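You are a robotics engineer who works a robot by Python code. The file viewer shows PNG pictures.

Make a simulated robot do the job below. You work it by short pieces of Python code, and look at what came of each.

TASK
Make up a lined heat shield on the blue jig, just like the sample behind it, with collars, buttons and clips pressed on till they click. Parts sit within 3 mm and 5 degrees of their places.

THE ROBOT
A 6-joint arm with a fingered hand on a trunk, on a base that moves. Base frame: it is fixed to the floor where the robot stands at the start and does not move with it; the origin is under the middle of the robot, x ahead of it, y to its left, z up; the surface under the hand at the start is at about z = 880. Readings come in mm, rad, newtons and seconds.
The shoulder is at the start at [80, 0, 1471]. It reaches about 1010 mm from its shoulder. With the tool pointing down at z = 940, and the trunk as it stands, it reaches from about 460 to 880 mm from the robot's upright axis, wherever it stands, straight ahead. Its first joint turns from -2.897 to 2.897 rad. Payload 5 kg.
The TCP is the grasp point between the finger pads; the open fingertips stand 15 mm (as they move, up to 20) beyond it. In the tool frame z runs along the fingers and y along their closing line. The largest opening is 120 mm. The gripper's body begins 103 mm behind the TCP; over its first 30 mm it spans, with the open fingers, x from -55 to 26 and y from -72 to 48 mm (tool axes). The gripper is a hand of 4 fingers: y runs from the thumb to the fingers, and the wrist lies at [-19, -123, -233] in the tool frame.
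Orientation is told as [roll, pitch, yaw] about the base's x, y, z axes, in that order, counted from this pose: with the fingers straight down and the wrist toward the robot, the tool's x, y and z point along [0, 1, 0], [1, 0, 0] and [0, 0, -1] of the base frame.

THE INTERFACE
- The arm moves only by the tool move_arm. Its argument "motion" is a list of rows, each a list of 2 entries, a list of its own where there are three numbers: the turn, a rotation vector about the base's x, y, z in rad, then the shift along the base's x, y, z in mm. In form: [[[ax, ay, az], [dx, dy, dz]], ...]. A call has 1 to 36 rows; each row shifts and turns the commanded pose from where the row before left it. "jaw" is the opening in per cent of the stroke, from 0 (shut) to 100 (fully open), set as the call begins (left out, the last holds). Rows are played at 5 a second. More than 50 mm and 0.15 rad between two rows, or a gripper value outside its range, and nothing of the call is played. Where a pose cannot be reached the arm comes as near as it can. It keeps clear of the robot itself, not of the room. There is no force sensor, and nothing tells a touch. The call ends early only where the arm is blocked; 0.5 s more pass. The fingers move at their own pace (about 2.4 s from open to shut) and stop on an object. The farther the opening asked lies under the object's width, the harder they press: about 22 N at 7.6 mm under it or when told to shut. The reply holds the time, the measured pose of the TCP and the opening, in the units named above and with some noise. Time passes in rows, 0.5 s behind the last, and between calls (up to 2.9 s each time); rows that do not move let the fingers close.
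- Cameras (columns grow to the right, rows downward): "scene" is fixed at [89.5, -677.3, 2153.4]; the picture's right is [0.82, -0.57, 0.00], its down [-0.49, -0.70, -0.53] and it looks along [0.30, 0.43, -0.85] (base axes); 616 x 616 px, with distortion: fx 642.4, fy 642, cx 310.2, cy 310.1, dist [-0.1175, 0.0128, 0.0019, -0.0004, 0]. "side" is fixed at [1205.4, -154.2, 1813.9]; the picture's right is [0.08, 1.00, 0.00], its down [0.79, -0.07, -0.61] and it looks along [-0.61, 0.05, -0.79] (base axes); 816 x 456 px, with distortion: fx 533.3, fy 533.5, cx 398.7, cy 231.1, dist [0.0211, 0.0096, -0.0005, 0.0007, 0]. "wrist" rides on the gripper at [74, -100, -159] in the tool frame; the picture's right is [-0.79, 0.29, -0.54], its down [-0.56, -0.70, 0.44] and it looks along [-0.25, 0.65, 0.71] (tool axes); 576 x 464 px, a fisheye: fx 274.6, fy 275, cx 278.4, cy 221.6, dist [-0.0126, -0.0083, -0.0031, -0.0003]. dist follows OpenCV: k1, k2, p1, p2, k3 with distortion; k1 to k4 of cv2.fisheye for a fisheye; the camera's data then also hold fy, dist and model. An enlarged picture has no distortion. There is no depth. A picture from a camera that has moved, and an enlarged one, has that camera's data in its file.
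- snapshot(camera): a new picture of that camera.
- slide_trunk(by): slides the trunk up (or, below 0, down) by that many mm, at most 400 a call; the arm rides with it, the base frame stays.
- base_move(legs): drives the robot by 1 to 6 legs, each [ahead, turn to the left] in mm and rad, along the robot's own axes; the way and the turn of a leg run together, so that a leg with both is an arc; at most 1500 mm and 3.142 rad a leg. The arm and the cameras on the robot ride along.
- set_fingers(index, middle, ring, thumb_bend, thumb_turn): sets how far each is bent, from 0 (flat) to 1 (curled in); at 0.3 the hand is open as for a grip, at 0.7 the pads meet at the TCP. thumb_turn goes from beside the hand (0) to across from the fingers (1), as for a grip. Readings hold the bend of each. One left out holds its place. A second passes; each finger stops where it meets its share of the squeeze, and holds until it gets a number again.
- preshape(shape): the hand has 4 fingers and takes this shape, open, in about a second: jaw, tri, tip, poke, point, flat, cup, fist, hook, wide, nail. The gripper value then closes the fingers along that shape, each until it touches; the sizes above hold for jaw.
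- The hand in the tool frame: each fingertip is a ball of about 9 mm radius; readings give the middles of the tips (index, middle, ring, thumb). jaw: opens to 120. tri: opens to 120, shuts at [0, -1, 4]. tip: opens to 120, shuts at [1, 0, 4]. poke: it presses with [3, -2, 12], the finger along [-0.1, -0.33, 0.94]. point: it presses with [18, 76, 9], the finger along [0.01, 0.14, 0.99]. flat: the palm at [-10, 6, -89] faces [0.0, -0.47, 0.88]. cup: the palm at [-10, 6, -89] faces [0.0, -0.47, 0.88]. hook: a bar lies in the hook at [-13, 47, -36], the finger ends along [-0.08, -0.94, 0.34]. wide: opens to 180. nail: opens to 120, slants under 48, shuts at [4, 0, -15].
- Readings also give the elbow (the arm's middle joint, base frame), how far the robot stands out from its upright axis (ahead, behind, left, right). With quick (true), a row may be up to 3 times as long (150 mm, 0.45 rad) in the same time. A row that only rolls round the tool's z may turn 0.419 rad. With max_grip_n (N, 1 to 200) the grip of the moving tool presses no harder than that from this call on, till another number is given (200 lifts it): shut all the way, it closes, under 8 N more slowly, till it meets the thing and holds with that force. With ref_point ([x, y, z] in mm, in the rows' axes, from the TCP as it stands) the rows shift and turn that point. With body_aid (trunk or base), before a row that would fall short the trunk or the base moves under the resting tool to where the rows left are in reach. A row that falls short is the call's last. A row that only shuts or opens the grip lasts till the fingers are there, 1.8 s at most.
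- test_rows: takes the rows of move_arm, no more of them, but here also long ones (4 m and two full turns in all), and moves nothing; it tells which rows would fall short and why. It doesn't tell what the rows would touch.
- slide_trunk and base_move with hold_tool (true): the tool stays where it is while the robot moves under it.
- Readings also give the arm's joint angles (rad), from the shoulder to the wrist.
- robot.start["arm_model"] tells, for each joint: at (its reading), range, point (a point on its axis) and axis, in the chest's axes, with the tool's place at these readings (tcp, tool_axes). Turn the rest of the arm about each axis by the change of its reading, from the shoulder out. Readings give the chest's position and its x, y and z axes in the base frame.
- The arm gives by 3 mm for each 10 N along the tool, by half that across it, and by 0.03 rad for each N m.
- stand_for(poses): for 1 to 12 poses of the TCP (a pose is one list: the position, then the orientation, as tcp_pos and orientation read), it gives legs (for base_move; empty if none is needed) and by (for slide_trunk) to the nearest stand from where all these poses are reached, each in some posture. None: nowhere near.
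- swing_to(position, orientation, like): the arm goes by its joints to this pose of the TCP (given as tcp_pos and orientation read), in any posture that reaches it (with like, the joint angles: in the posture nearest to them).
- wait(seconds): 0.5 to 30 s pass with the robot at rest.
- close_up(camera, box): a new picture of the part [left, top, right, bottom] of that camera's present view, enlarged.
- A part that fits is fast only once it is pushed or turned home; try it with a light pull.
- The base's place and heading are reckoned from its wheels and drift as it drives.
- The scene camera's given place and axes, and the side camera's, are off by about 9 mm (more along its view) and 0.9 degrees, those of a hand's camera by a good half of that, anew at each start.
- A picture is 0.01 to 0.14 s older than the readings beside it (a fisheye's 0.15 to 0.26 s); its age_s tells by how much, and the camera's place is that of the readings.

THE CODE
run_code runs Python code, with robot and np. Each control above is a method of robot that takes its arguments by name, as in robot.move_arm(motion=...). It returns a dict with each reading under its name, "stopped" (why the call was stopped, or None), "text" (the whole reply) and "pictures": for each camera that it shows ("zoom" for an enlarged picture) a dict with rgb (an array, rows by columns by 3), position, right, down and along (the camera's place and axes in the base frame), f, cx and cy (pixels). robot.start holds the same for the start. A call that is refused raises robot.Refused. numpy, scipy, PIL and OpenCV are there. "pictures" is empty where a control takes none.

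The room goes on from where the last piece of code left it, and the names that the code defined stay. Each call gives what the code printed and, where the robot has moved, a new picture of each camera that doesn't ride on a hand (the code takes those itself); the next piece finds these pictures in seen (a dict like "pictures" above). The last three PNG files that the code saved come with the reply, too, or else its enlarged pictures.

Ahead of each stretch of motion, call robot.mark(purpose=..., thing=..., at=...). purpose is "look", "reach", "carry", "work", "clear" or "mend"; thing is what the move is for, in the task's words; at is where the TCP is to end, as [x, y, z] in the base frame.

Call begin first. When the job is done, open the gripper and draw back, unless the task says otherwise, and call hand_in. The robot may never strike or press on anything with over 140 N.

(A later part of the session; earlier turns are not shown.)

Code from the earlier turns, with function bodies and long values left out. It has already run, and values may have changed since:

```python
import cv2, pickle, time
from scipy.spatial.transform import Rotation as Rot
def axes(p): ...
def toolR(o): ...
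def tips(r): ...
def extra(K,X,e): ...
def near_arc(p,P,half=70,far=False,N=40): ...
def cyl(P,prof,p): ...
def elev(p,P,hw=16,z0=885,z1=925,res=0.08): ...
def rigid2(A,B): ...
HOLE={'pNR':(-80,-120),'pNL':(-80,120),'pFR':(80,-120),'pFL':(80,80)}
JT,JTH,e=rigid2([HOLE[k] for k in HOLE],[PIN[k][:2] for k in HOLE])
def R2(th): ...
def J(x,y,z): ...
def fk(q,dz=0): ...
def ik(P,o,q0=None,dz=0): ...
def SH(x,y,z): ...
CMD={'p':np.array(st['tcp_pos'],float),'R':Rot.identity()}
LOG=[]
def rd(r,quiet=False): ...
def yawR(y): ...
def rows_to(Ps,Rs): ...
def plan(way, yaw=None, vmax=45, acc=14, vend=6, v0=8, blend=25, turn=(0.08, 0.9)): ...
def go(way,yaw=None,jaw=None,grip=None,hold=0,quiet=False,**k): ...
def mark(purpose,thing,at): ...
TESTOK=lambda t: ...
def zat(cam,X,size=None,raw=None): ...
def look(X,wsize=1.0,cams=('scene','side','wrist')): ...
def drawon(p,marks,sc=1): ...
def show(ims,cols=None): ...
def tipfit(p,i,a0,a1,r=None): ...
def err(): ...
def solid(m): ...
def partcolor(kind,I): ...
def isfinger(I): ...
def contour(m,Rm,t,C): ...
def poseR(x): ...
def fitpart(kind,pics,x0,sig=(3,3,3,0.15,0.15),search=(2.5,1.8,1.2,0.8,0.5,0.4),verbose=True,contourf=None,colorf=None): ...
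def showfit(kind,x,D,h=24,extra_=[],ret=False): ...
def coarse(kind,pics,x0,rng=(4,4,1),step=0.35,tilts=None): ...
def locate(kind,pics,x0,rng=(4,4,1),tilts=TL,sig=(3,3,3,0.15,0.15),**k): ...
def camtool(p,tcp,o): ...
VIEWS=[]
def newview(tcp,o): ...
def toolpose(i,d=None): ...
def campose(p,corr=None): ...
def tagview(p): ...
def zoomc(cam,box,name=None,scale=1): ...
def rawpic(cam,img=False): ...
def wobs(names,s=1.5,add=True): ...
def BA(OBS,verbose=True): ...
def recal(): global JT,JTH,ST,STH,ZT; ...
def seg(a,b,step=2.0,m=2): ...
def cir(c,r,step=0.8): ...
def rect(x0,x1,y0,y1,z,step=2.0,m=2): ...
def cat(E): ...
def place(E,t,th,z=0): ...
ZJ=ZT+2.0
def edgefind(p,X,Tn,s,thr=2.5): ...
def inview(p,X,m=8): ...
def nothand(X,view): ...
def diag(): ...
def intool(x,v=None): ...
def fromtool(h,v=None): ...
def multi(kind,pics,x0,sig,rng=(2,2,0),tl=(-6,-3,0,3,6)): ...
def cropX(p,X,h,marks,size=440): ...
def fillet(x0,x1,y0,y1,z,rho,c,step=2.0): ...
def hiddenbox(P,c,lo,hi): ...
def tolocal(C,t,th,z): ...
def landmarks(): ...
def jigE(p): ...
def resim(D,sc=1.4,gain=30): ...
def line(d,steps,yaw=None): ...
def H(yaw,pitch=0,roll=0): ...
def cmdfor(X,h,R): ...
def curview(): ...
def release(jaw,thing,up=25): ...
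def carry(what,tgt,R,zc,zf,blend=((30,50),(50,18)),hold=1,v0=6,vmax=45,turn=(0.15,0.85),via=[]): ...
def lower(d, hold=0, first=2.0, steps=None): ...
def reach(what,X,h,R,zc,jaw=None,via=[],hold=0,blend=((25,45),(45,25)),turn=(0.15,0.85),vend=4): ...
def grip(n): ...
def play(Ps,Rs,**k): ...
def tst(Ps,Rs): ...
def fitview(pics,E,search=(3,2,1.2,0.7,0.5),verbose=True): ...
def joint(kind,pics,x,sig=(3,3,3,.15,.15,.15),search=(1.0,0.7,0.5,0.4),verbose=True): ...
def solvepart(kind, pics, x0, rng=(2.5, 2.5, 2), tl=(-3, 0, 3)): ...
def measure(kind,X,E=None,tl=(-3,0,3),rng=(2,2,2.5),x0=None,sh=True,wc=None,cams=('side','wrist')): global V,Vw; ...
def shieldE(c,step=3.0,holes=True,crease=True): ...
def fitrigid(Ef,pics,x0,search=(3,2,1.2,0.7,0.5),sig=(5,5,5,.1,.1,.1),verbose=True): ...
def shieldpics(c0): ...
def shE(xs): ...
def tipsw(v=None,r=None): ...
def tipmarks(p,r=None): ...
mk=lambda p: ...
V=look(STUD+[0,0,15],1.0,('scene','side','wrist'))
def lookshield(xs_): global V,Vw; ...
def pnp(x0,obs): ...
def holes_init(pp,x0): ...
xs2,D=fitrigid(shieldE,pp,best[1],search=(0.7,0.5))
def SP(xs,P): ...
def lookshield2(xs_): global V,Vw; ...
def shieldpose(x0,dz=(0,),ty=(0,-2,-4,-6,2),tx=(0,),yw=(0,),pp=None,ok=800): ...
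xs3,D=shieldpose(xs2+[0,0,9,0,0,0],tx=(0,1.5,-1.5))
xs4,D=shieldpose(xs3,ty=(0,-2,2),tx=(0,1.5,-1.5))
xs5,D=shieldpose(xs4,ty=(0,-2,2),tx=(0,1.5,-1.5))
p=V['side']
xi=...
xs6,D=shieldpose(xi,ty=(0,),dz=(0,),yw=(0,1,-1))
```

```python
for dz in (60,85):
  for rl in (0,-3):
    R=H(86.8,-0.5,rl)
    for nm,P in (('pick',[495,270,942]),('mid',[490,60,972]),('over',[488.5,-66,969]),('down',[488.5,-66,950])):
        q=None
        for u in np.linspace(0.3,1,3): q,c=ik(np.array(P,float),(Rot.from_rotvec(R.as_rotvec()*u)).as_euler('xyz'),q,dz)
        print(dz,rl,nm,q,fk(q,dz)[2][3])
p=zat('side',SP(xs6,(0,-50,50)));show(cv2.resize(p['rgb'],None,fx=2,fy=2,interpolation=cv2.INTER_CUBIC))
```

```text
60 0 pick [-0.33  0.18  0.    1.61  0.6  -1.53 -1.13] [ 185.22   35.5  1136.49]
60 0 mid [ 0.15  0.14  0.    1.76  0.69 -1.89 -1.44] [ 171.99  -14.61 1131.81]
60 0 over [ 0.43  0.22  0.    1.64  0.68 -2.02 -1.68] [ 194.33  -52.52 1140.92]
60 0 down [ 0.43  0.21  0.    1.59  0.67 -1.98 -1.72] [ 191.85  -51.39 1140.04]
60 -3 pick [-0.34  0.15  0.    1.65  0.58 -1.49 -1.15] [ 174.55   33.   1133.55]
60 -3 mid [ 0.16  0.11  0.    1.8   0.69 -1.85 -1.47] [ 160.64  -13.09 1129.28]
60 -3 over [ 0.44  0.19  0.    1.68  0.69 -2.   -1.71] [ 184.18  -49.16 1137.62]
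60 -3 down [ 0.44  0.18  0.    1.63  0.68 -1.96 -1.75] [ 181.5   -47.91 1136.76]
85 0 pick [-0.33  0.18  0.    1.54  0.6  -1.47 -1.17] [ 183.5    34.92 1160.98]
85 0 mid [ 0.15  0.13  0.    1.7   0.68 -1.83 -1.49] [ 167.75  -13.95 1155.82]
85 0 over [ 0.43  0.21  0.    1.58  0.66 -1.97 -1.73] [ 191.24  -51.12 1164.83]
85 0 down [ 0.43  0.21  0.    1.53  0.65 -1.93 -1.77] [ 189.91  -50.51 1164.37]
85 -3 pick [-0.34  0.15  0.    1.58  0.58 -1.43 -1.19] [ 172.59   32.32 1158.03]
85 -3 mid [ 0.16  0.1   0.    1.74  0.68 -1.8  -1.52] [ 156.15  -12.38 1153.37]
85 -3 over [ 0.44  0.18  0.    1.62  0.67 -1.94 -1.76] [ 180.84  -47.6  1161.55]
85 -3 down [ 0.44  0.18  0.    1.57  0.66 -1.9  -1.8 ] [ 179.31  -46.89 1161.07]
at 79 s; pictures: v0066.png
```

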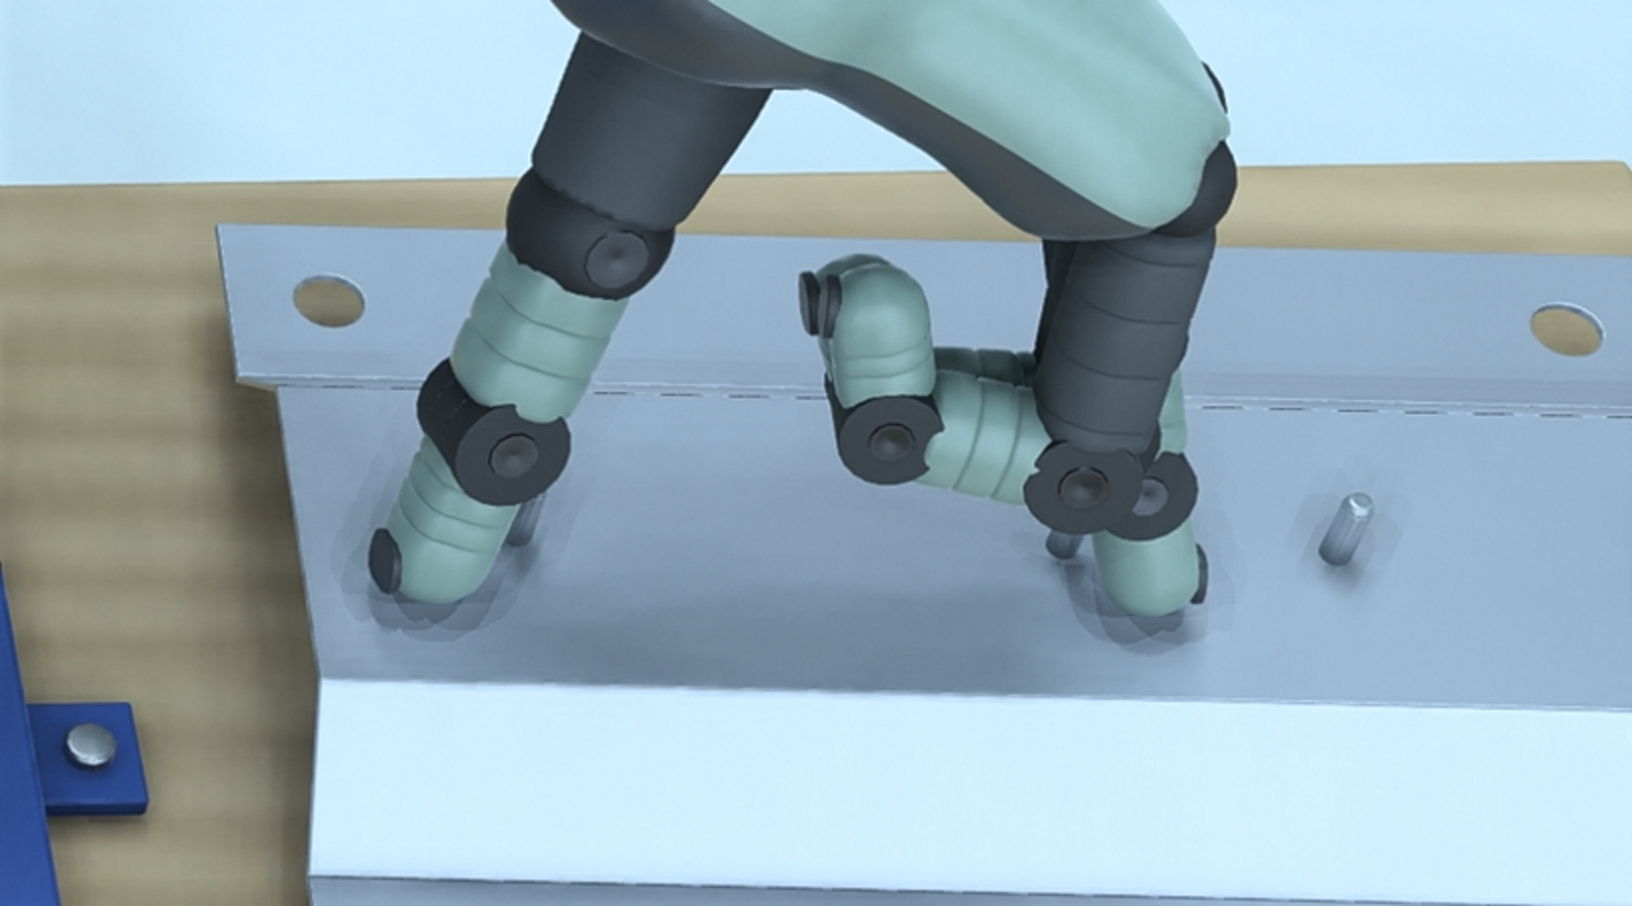

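```python
def trunk(by,hold=False):
    r=robot.slide_trunk(by=by,hold_tool=True) if hold else robot.slide_trunk(by=by)
    if not hold: CMD['p']=CMD['p']+[0,0,by]
    if r['stopped']: print(r['text'])
    return rd(r)
RG=H(90+np.degrees(xs6[5]),-0.4,-1)
mid=SP(xs6,(0,-50,35.8));T=cmdfor(mid+[0,0,14],[-0.4,-0.8,4.0],RG);print(T)
mark('mend','heat shield, to grip it anew with the hand upright',T-[0,0,14])
trunk(85)
r=go([[T[0],T[1],985],T],RG,blend=[(30,15)],vend=3,acc=8,hold=3,jaw=96,turn=(0,0.6))
lookshield2(xs6)
```

```text
[493.47 271.61 955.66]
t 80.5 stop None tcp [507.2, 268.9, 1027.7] meas-cmd [ 0.65  2.06 -0.79] ori [-0.313, -0.005, 1.465] w 111.8 chestz 1555.8
   tips [[-0.3, 61.6, 5.0], [-10.9, -4.0, -54.3], [-33.3, -8.6, -66.5], [-1.0, -65.8, 2.6]] bend [0.33, 0.93, 0.95, 0.32, 0.98]
t 82.4 stop None tcp [494.0, 273.0, 954.9] meas-cmd [ 0.53  1.39 -0.76] ori [-0.021, -0.008, 1.466] w 110.2 chestz 1555.8
   tips [[-0.1, 65.8, 4.3], [-10.9, -4.0, -54.3], [-33.3, -8.6, -66.5], [0.5, -66.6, 2.4]] bend [0.32, 0.93, 0.95, 0.33, 0.97]
view 26 d [-3.32  4.23  3.7  -0.31  0.69 -0.35] n 783 inl 649 med 0.09 sd [0.07 0.06 0.11]
true-cmd [ 0.19  0.79 -0.05] read-cmd [ 0.53  1.39 -0.76] fk-cmd [-0.09  1.08  0.12] rot true-cmd [-3.32  4.23  3.7 ] q [-0.34, 0.152, 0.0, 1.616, 0.578, -1.454, -1.108]
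tips in shield frame [[  -0.93   17.25   49.31]
 [  -1.06 -115.16   50.88]]
at 82 s; pictures: scene, side, v0067.png
```

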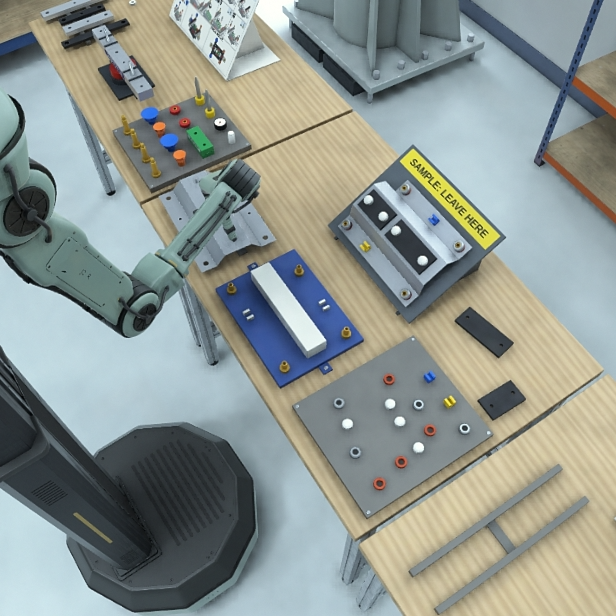

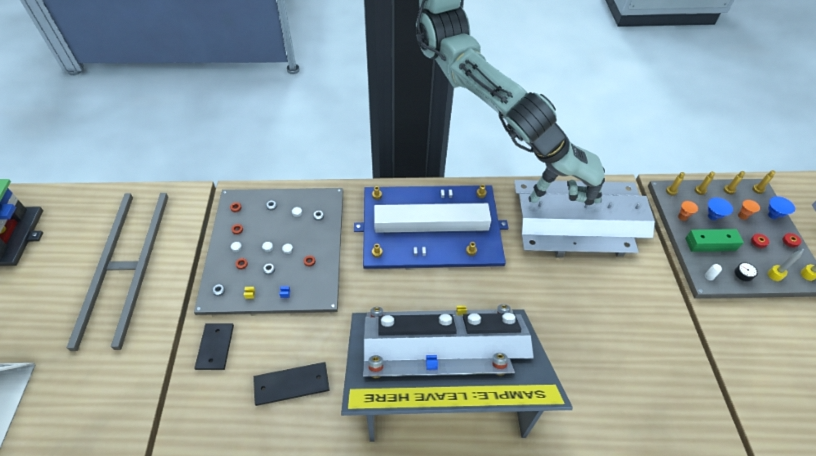

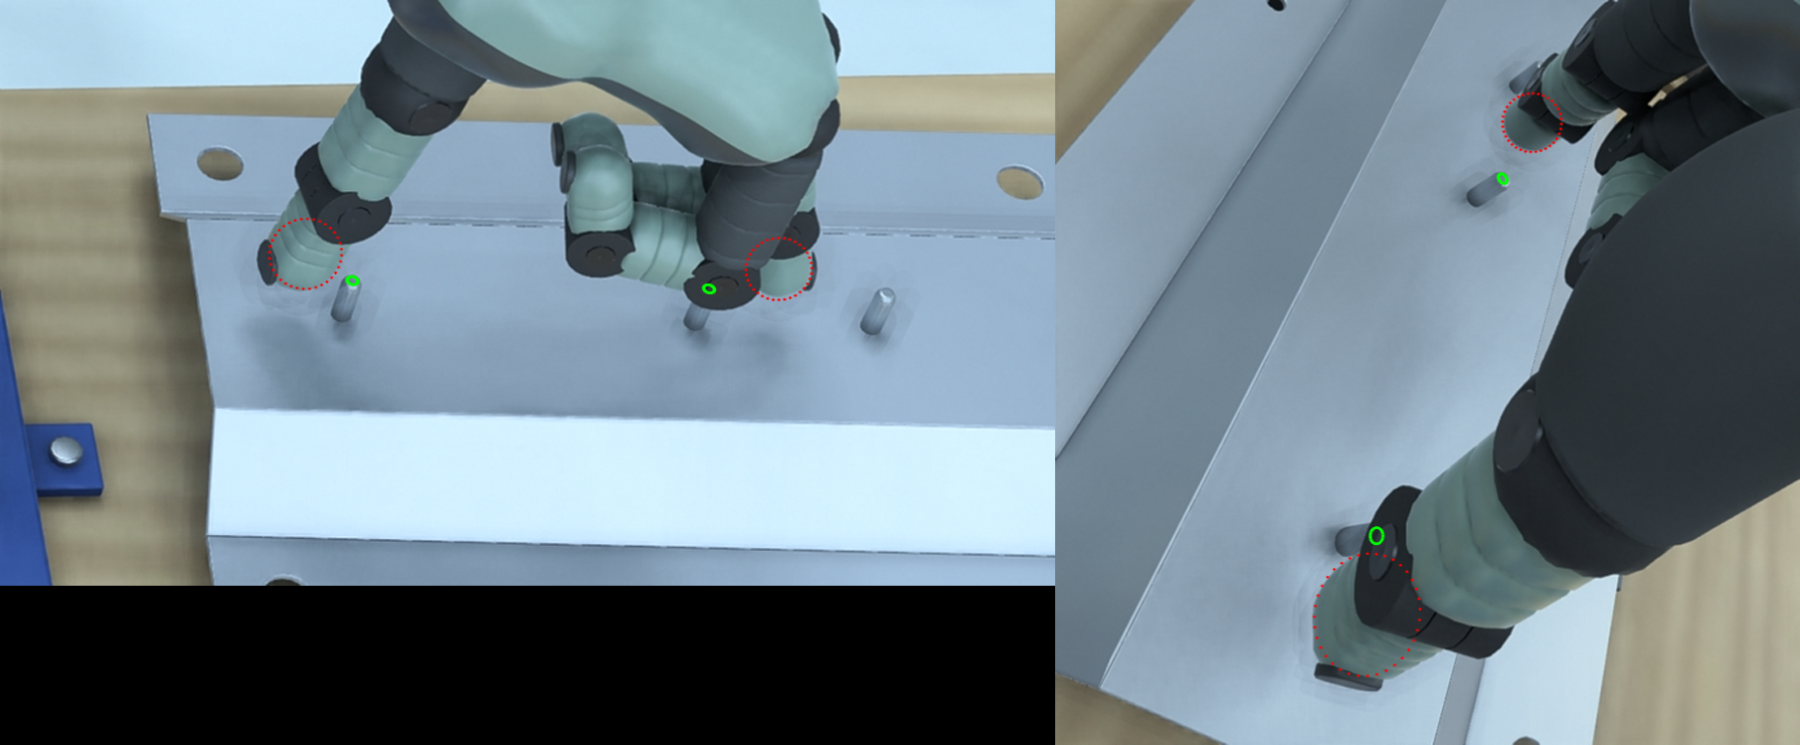

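```python
r=lower([0.05,-1.5,-14.5],hold=2,steps=[3,5,4,2.5])
lookshield2(xs6)
tl_=(tipsw()[[0,3]]-xs6[:3])@poseR(xs6)
if np.abs(tl_[:,0]).max()<1.3 and abs(tl_[:,2].mean()-35.7)<1.2:
    r=play([],[],jaw=0,grip=9,hold=2)
    xs7,D=shieldpose(xs6,ty=(0,),yw=(0,1,-1))
    lookshield2(xs7)
```

```text
t 83.7 stop None tcp [495.2, 270.3, 942.1] meas-cmd [1.68 0.19 0.94] ori [-0.021, -0.006, 1.466] w 110.2 chestz 1555.8
   tips [[-0.1, 65.8, 4.3], [-10.9, -4.0, -54.3], [-33.3, -8.6, -66.5], [0.5, -66.6, 2.4]] bend [0.32, 0.93, 0.95, 0.33, 0.97]
view 27 d [-3.12  3.45  3.67  0.4   0.4   0.9 ] n 754 inl 652 med 0.1 sd [0.06 0.05 0.11]
true-cmd [0.9 0.5 1.2] read-cmd [1.68 0.19 0.94] fk-cmd [0.54 1.17 0.67] rot true-cmd [-3.12  3.45  3.67] q [-0.337, 0.15, 0.0, 1.578, 0.581, -1.422, -1.134]
tips in shield frame [[   0.02   15.54   36.08]
 [  -0.12 -116.87   37.61]]
t 84.8 stop None tcp [495.1, 270.6, 942.6] meas-cmd [1.58 0.49 1.44] ori [-0.021, -0.004, 1.468] w 105.2 chestz 1555.8
   tips [[1.8, 58.9, 5.7], [-11.0, -4.6, -59.9], [-32.9, -7.5, -69.9], [-0.1, -62.4, 4.3]] bend [0.36, 0.96, 0.98, 0.34, 0.98]
pose [499.88 319.81 902.2 ] [ 0.03 -0.02 -6.1 ] n [401, 336, 608] inl 900 med 0.18 sd [0.03 0.05 0.05] [0.02 0.03 0.02]
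score 841
view 28 d [-4.97  3.35  2.63  0.21  0.37  1.14] n 754 inl 635 med 0.1 sd [0.06 0.05 0.11]
true-cmd [0.71 0.47 1.44] read-cmd [1.58 0.49 1.44] fk-cmd [0.53 0.77 1.14] rot true-cmd [-4.97  3.35  2.63] q [-0.337, 0.15, 0.0, 1.58, 0.579, -1.424, -1.131]
tips in shield frame [[  -2.14    9.38   34.77]
 [  -0.17 -111.92   36.06]]
at 85 s; pictures: scene, side, v0068.png, v0069.png
```

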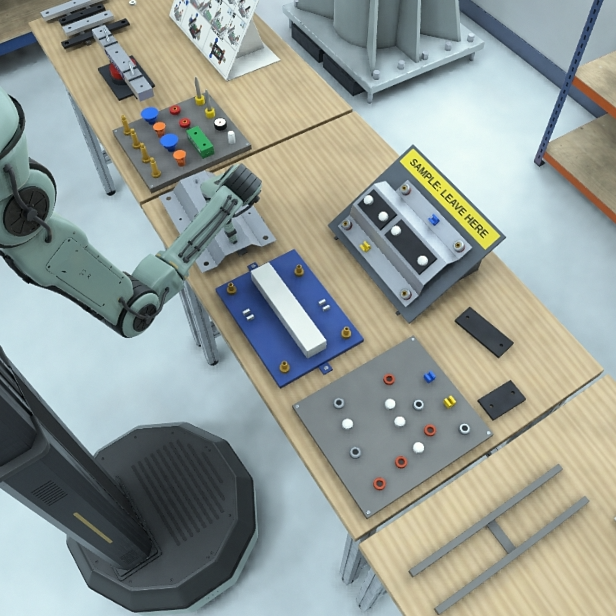

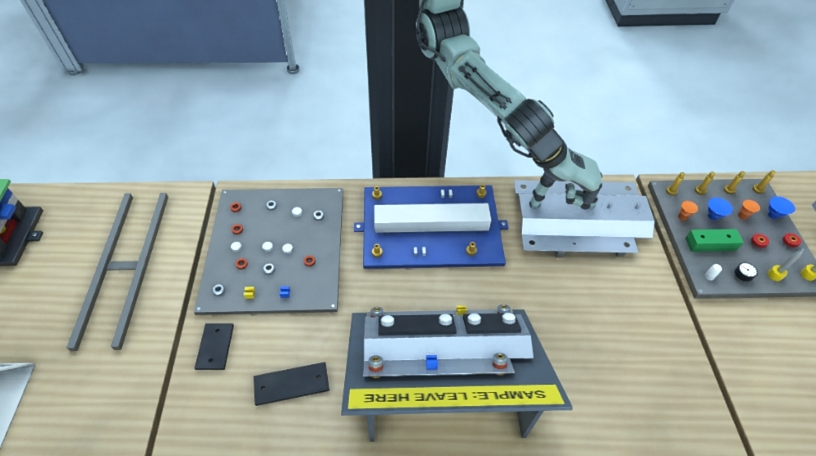

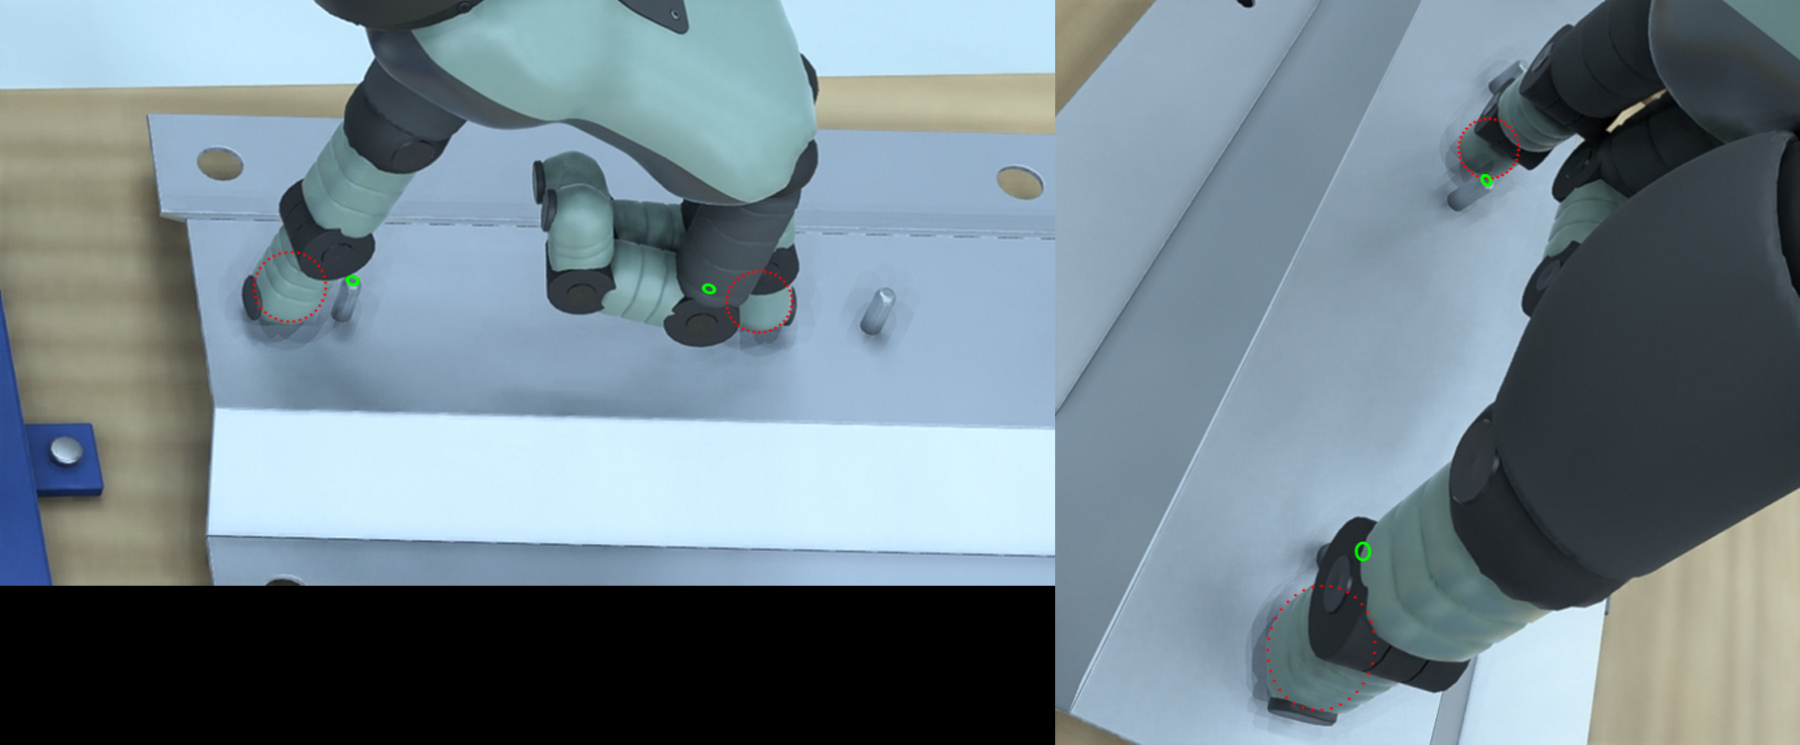

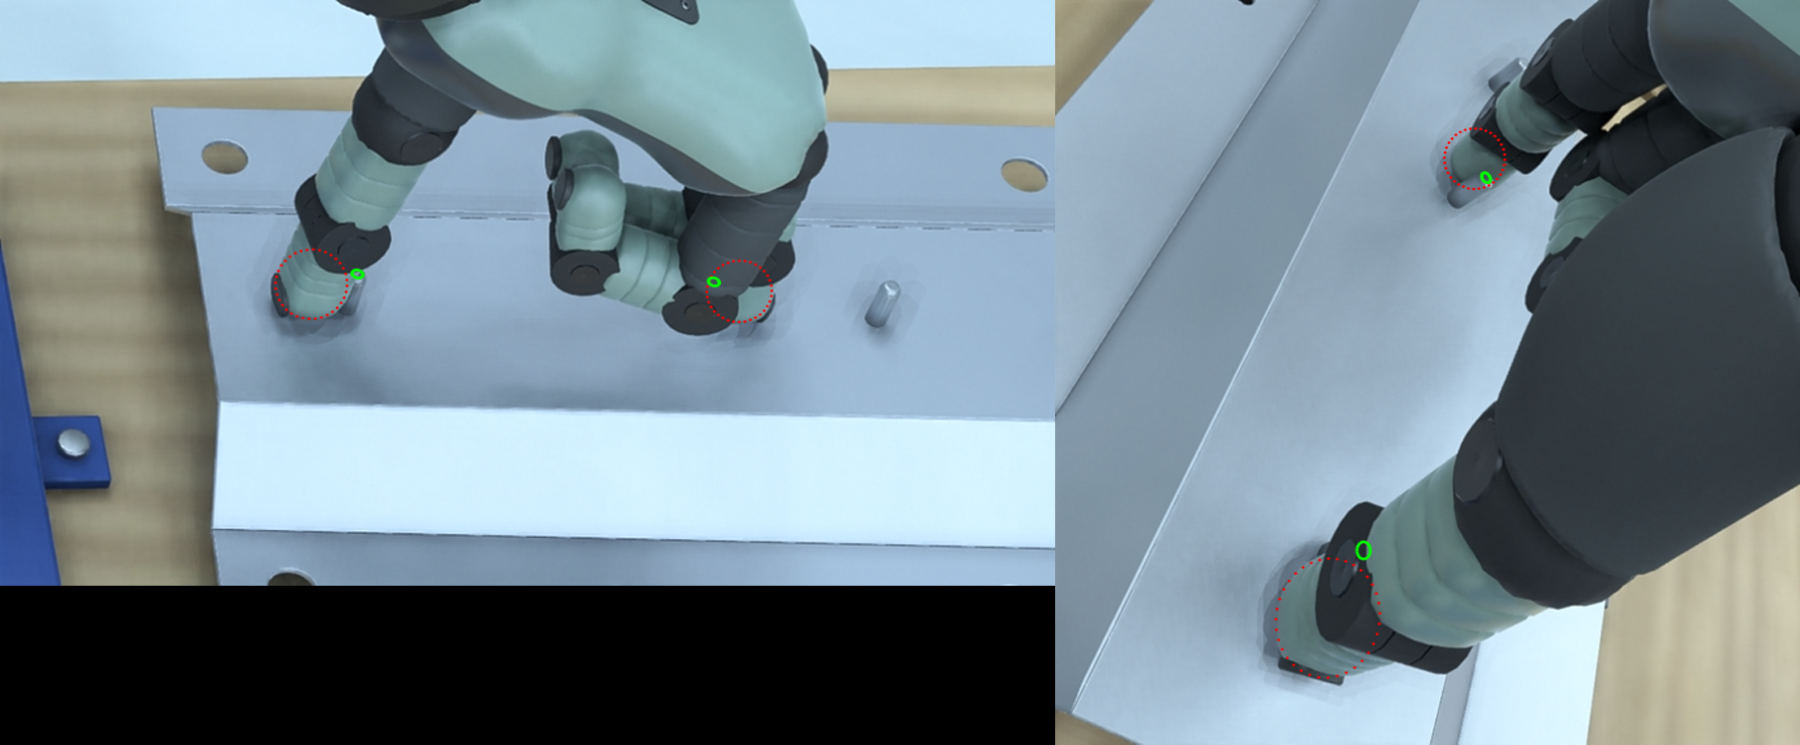

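```python
mark('carry','heat shield onto the sleeves',[488.5,-66,944])
r=play(*line([0,0,9],[0.2,0.8,2,3,2,1]),hold=3,test=False)
xs8,D=shieldpose(xs7+[0,0,7,0,0,0],ty=(0,-2,-4,2),tx=(0,1.5,-1.5),ok=750)
lookshield2(xs8)
for xx in (xs7,xs8): print(SP(xx,(0,0,35.5)),SP(xx,(0,-100,35.5)),np.degrees(xx[3:]))
```

```text
t 86.8 stop None tcp [494.5, 271.2, 950.9] meas-cmd [0.98 1.09 0.74] ori [-0.021, -0.004, 1.468] w 107.0 chestz 1555.8
   tips [[0.2, 58.7, 6.0], [-11.8, -2.9, -68.3], [-32.7, -5.7, -78.3], [1.0, -61.4, 3.8]] bend [0.36, 1.0, 1.0, 0.34, 0.98]
pose [501.05 320.01 908.92] [-0.52 -1.27 -6.36] n [406, 334, 624] inl 879 med 0.18 sd [0.03 0.05 0.05] [0.02 0.03 0.02]
score 839
view 29 d [-6.49  3.52  3.69  0.41  1.03  0.12] n 776 inl 624 med 0.11 sd [0.06 0.06 0.11]
true-cmd [0.91 1.13 0.42] read-cmd [0.98 1.09 0.74] fk-cmd [ 0.25  1.42 -0.31] rot true-cmd [-6.49  3.52  3.69] q [-0.339, 0.152, 0.0, 1.6, 0.576, -1.443, -1.117]
tips in shield frame [[  -0.84    9.26   35.76]
 [  -0.86 -110.85   37.14]]
[499.87 319.79 937.7 ] [489.25 220.36 937.64] [ 0.03 -0.02 -6.1 ]
[500.26 320.33 944.41] [489.17 220.95 945.07] [-0.52 -1.27 -6.36]
at 87 s; pictures: scene, side, v0070.png
```

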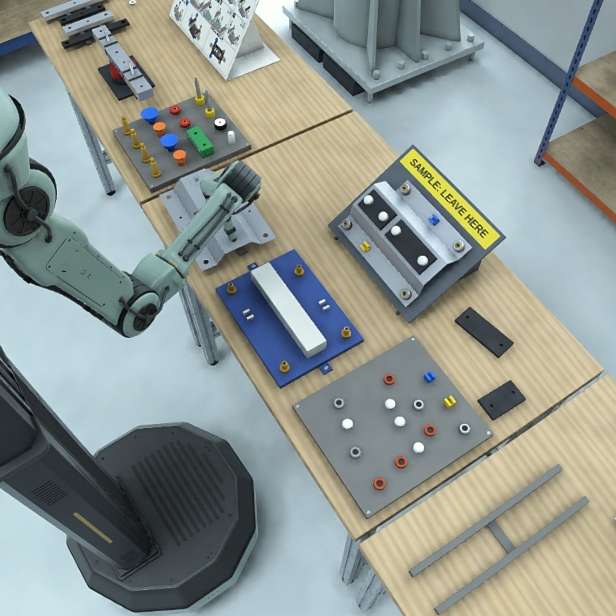

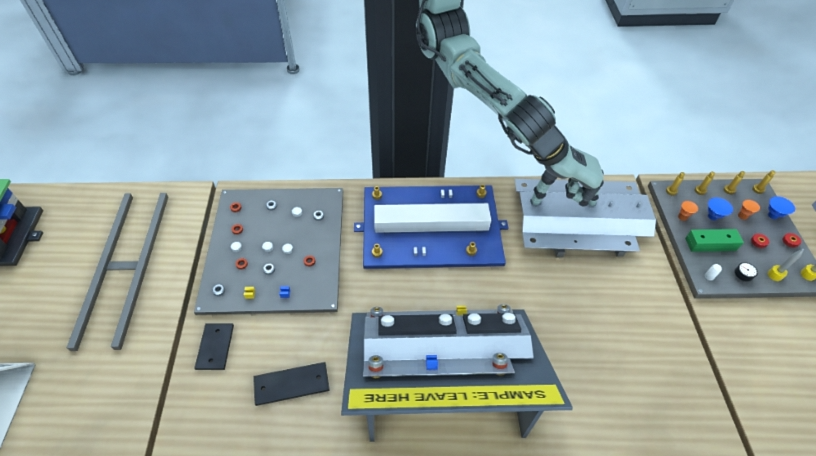

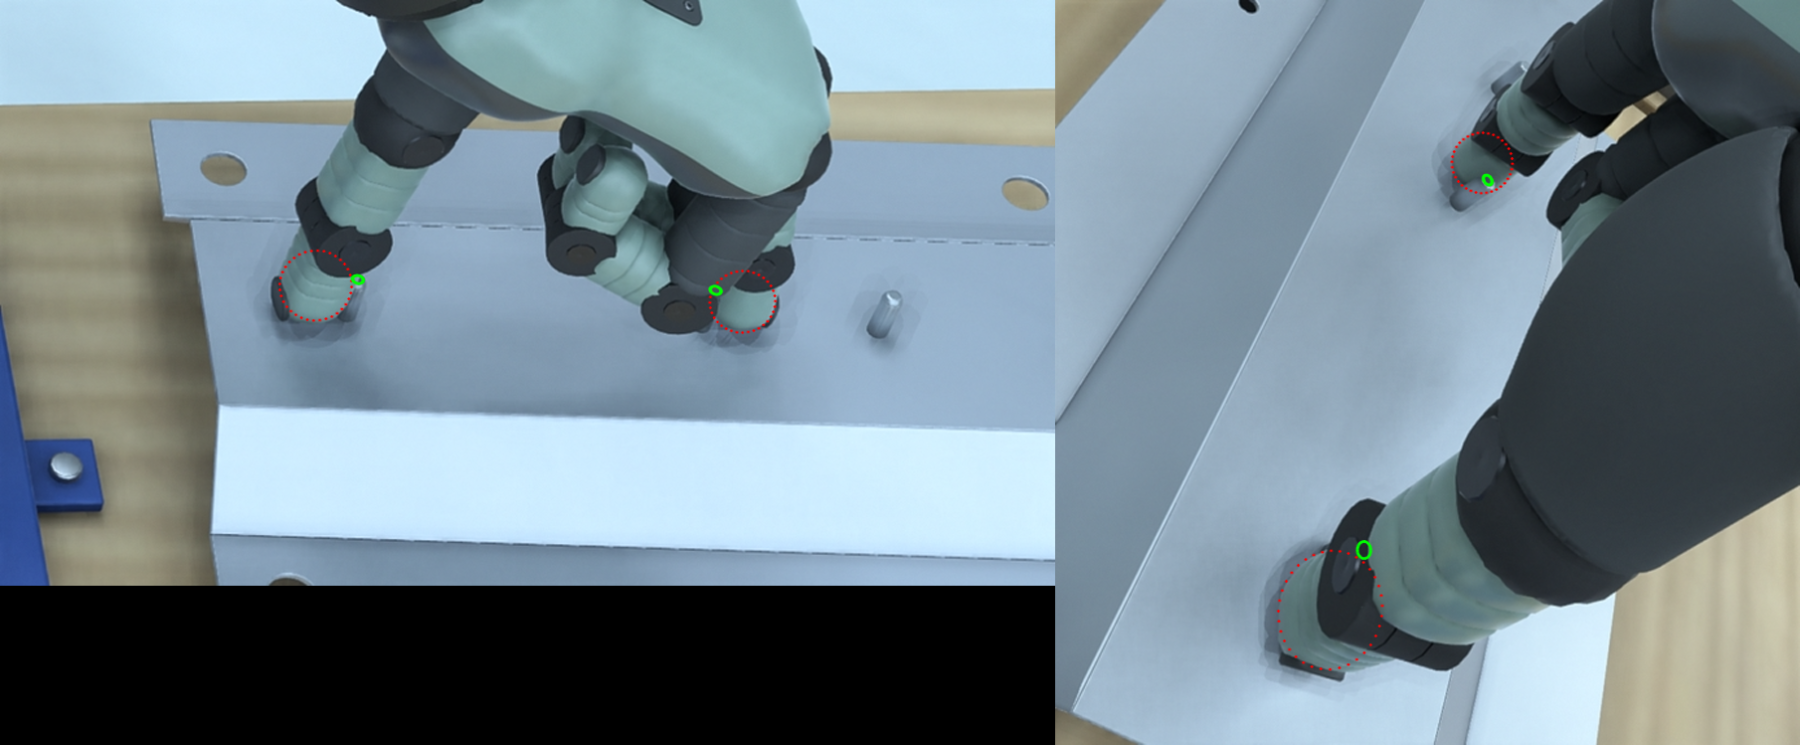

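```python
def handfor(xs_,centre,yaw,tx=None,ty=None):
    # commanded hand pose that takes the held thing from pose xs_ to the wanted one
    xt=np.r_[centre,xs_[3] if tx is None else tx,xs_[4] if ty is None else ty,yaw];dR=Rot.from_matrix(poseR(xt)@poseR(xs_).T)
    return np.array(centre)+dR.apply(CMD['p']-xs_[:3]),dR*CMD['R'],xt
T,RT_,xt=handfor(xs8,np.r_[JT,932.5],JTH,tx=0.0);print(T,RT_.as_euler('xyz',degrees=True))
p0=CMD['p']
Ps,Rs=plan([[p0[0],p0[1],982],[T[0],T[1]+25,981],T],RT_,blend=[(22,45),(40,15)],vmax=34,acc=7,v0=5,vend=2.5,turn=(0.1,0.7));print(np.array(Ps))
r=play(Ps,Rs,hold=3)
xs9,D=shieldpose(xt,ty=(0,-2,-4,2),tx=(0,1.5,-1.5),dz=(0,-2),ok=700);show(resim(D[:1],1.3)+resim(D[2:],1.2))
def holeerr(xs_):
    for k in HOLE: print(k,SP(xs_,(*HOLE[k],-0.7))-J(*HOLE[k],ZJ+29))
holeerr(xs9);lookshield2(xs9)
```

```text
[486.63 -66.   973.35] [-0.95 -0.85 86.96]
[[493.52 270.11 954.84]
 [493.49 269.12 965.98]
 [493.21 256.35 977.53]
 [492.68 232.47 981.7 ]
 [492.   201.56 981.78]
 [491.29 169.71 981.68]
 [490.59 137.86 981.57]
 [489.88 106.01 981.47]
 [489.18  74.17 981.37]
 [488.47  42.32 981.27]
 [487.77  10.47 981.17]
 [487.15 -18.1  980.84]
 [486.76 -40.06 979.4 ]
 [486.63 -55.25 976.64]
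 [486.63 -63.76 974.03]
 [486.63 -66.   973.35]]
t 90.7 stop None tcp [489.1, -65.9, 974.2] meas-cmd [2.47 0.1  0.85] ori [-0.017, -0.014, 1.515] w 102.8 chestz 1555.8
   tips [[-0.2, 57.8, 4.9], [-11.8, -2.9, -68.3], [-32.7, -5.7, -78.3], [0.8, -61.0, 3.6]] bend [0.36, 1.0, 1.0, 0.35, 0.98]
pose [493.5  -16.78 934.3 ] [ 0.1  -1.58 -3.82] n [290, 249, 602] inl 797 med 0.15 sd [0.03 0.04 0.05] [0.03 0.04 0.02]
score 735
pNR [ 0.94 -0.39  7.8 ]
pNL [ 3.53 -0.55  8.66]
pFR [ 0.77 -2.13 12.17]
pFL [ 2.93 -2.26 12.89]
view 30 d [-6.1  14.69  8.32  0.93 -0.26  1.63] n 766 inl 623 med 0.1 sd [0.06 0.05 0.1 ]
true-cmd [ 1.43 -0.16  1.93] read-cmd [2.47 0.1  0.85] fk-cmd [ 1.   -0.12  1.48] rot true-cmd [-6.1  14.69  8.32] q [0.433, 0.201, 0.0, 1.606, 0.674, -1.972, -1.735]
tips in shield frame [[  -2.2     8.32   36.59]
 [  -0.59 -110.48   37.31]]
at 91 s; pictures: scene, side, v0071.png, v0072.png
```

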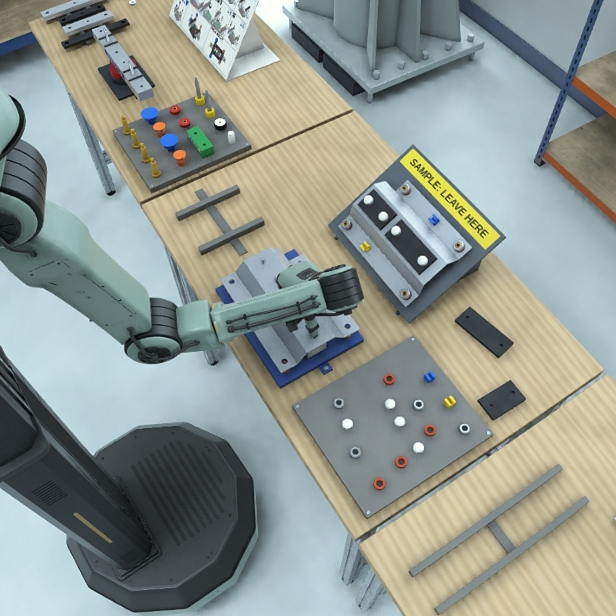

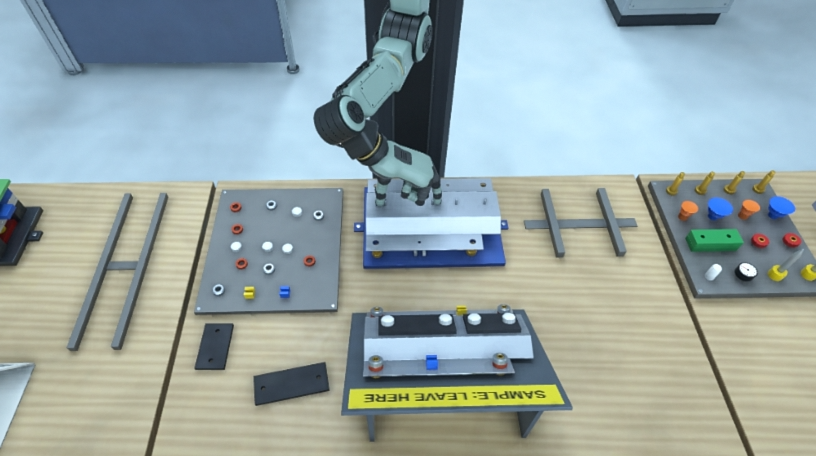

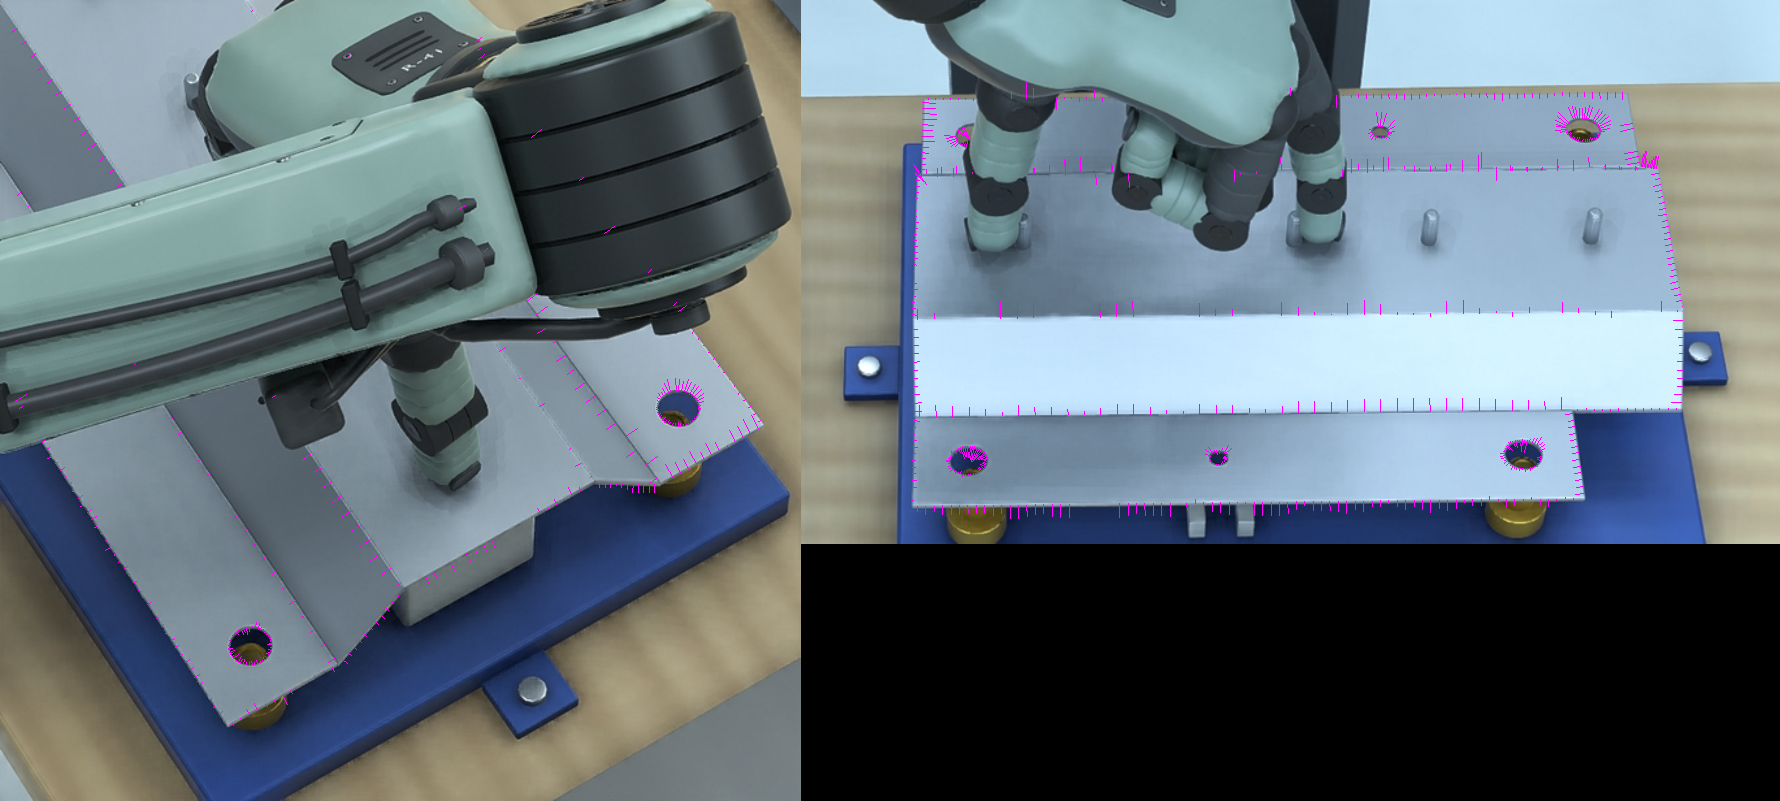

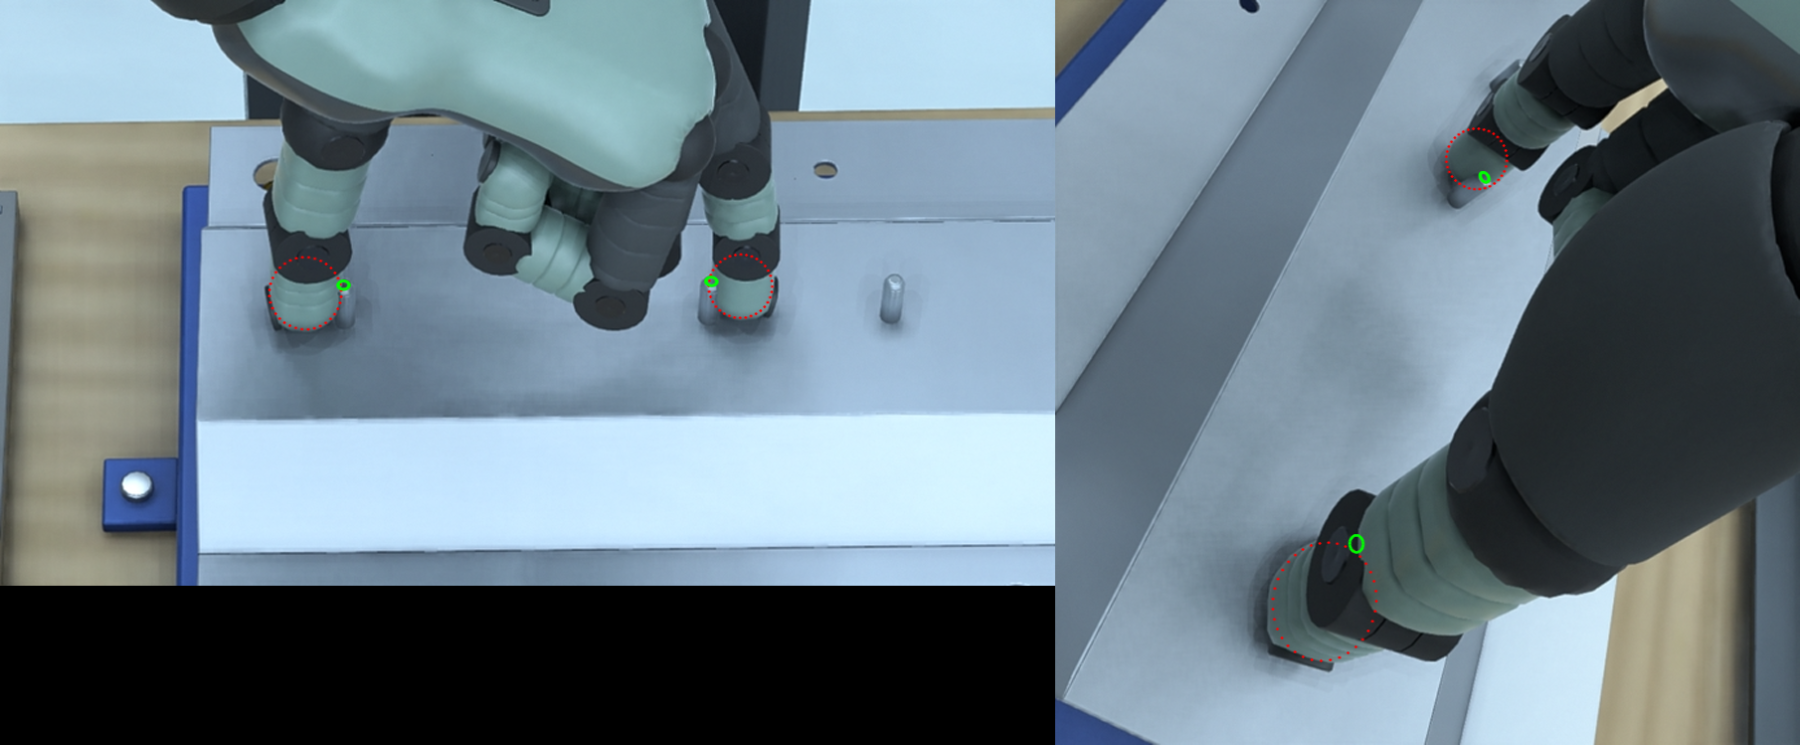

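```python
T,RT_,xt=handfor(xs9,np.r_[JT+[-0.3,0.0],xs9[2]-5.5],JTH+np.radians(0.12))
r=play(*line(T-CMD['p'],[2,3,1.5],RT_),hold=2,test=False)
xs10,D=shieldpose(xt,ty=(0,-2,2),tx=(0,),dz=(0,),ok=600);holeerr(xs10)
print('studs rel. to hand cmd',[(SP(xx,(0,0,36))-c_) for xx,c_ in((xs9,LOG[-2][1]),(xs10,LOG[-1][1]))])
```

```text
t 91.8 stop None tcp [487.5, -64.2, 967.8] meas-cmd [ 2.67  0.53 -0.07] ori [-0.022, -0.016, 1.534] w 102.6 chestz 1555.8
   tips [[-0.2, 57.8, 4.9], [-11.8, -2.9, -68.3], [-32.7, -5.7, -78.3], [0.8, -61.0, 3.6]] bend [0.36, 1.0, 1.0, 0.35, 0.98]
pose [491.4  -15.2  928.35] [ 0.18 -2.   -2.74] n [279, 249, 606] inl 811 med 0.15 sd [0.03 0.04 0.05] [0.03 0.04 0.02]
score 727
pNR [ 1.04 -0.45  1.11]
pNL [-0.9  -0.35  2.27]
pFR [1.01 0.82 6.67]
pFL [-0.61  0.91  7.63]
studs rel. to hand cmd [array([ 5.89, 49.16, -3.07]), array([ 5.32, 49.42, -3.54])]
at 92 s; pictures: scene, side, 379_zoom.png, 380_zoom.png, 381_zoom.png
```

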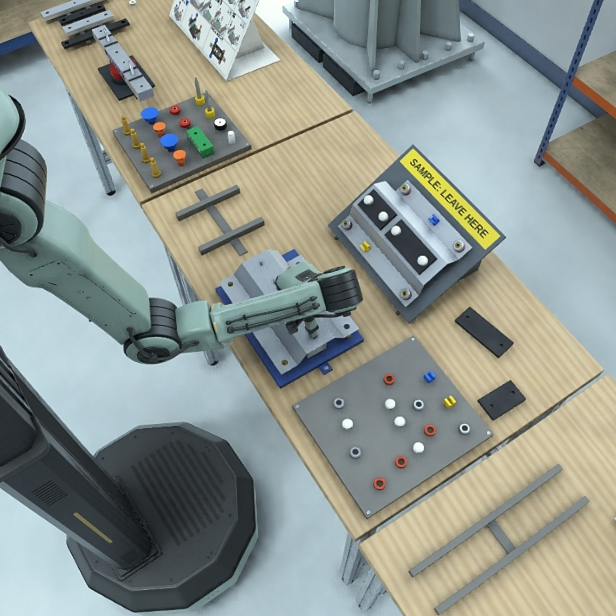

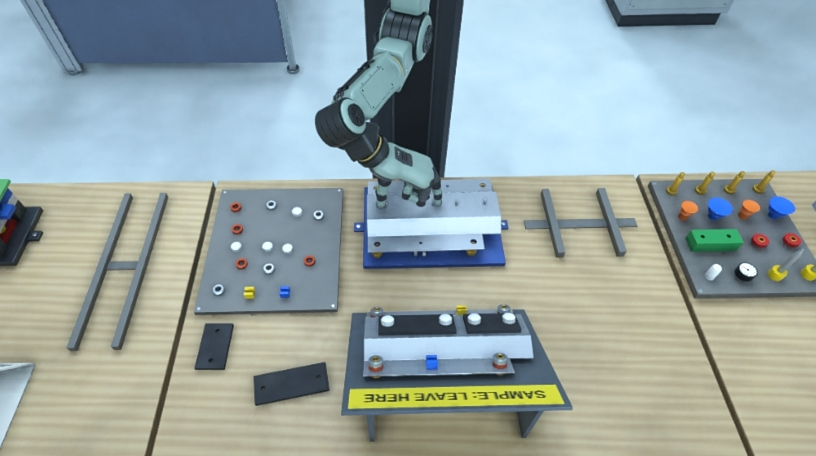

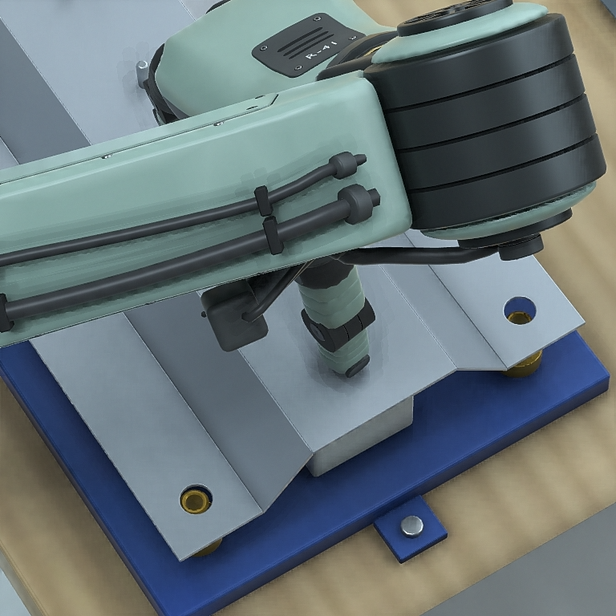

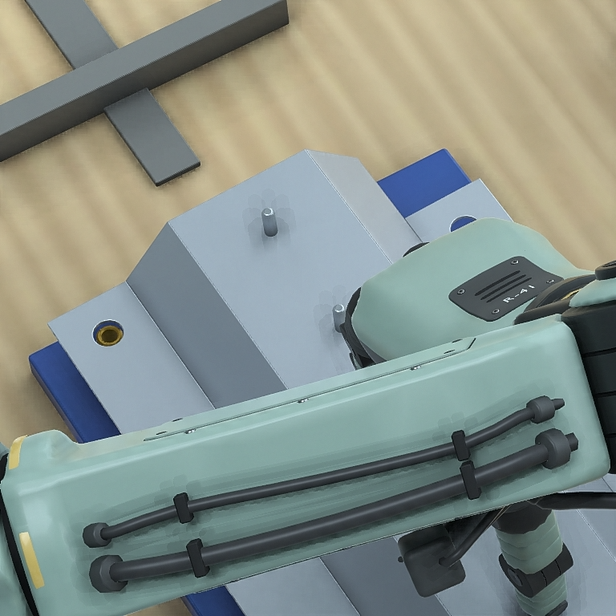

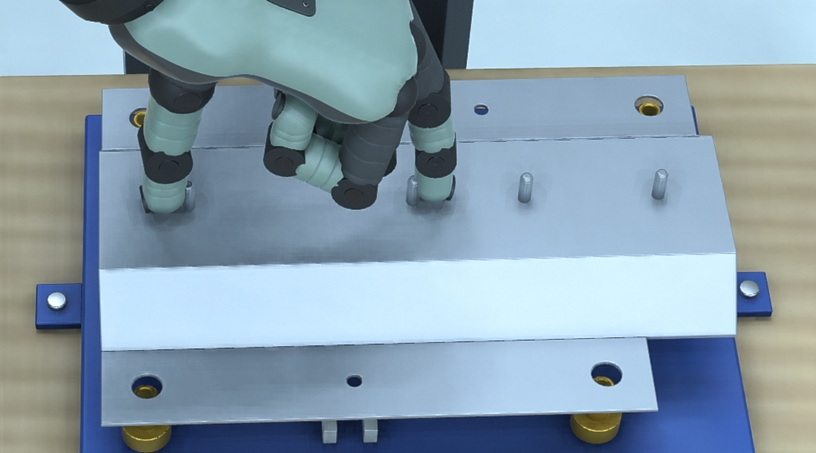

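```python
T,RT_,xt=handfor(xs10,np.r_[JT+[0,0.05],xs10[2]-11],JTH+np.radians(0.12))
p0=CMD['p'];Ps=[np.r_[T[:2],p0[2]-z] for z in (0.4,1.6,3.6,6,8.5,11)]
r=play(Ps,[RT_]*6,hold=1,test=False)
xs11,D=shieldpose(xt,ty=(0,-2,2),tx=(0,2,-2),dz=(0,3),ok=600);holeerr(xs11);show(resim(D[:1],1.3)+resim(D[2:],1.2))
```

```text
t 93.3 stop None tcp [484.7, -64.0, 964.1] meas-cmd [0.19 0.88 7.23] ori [-0.02, -0.004, 1.525] w 102.1 chestz 1555.6
   tips [[-0.2, 57.8, 4.9], [-11.8, -2.9, -68.3], [-32.7, -5.7, -78.3], [0.0, -61.3, 3.5]] bend [0.37, 1.0, 1.0, 0.35, 0.98]
pose [488.49 -15.2  925.14] [ 0.02 -0.03 -2.95] n [283, 245, 603] inl 804 med 0.15 sd [0.03 0.04 0.05] [0.03 0.04 0.02]
score 730
pNR [-2.38 -0.14  1.17]
pNL [-3.41 -0.08  1.27]
pFR [-2.35  0.55  1.25]
pFL [-3.2   0.59  1.33]
at 93 s; pictures: scene, side, v0073.png
```

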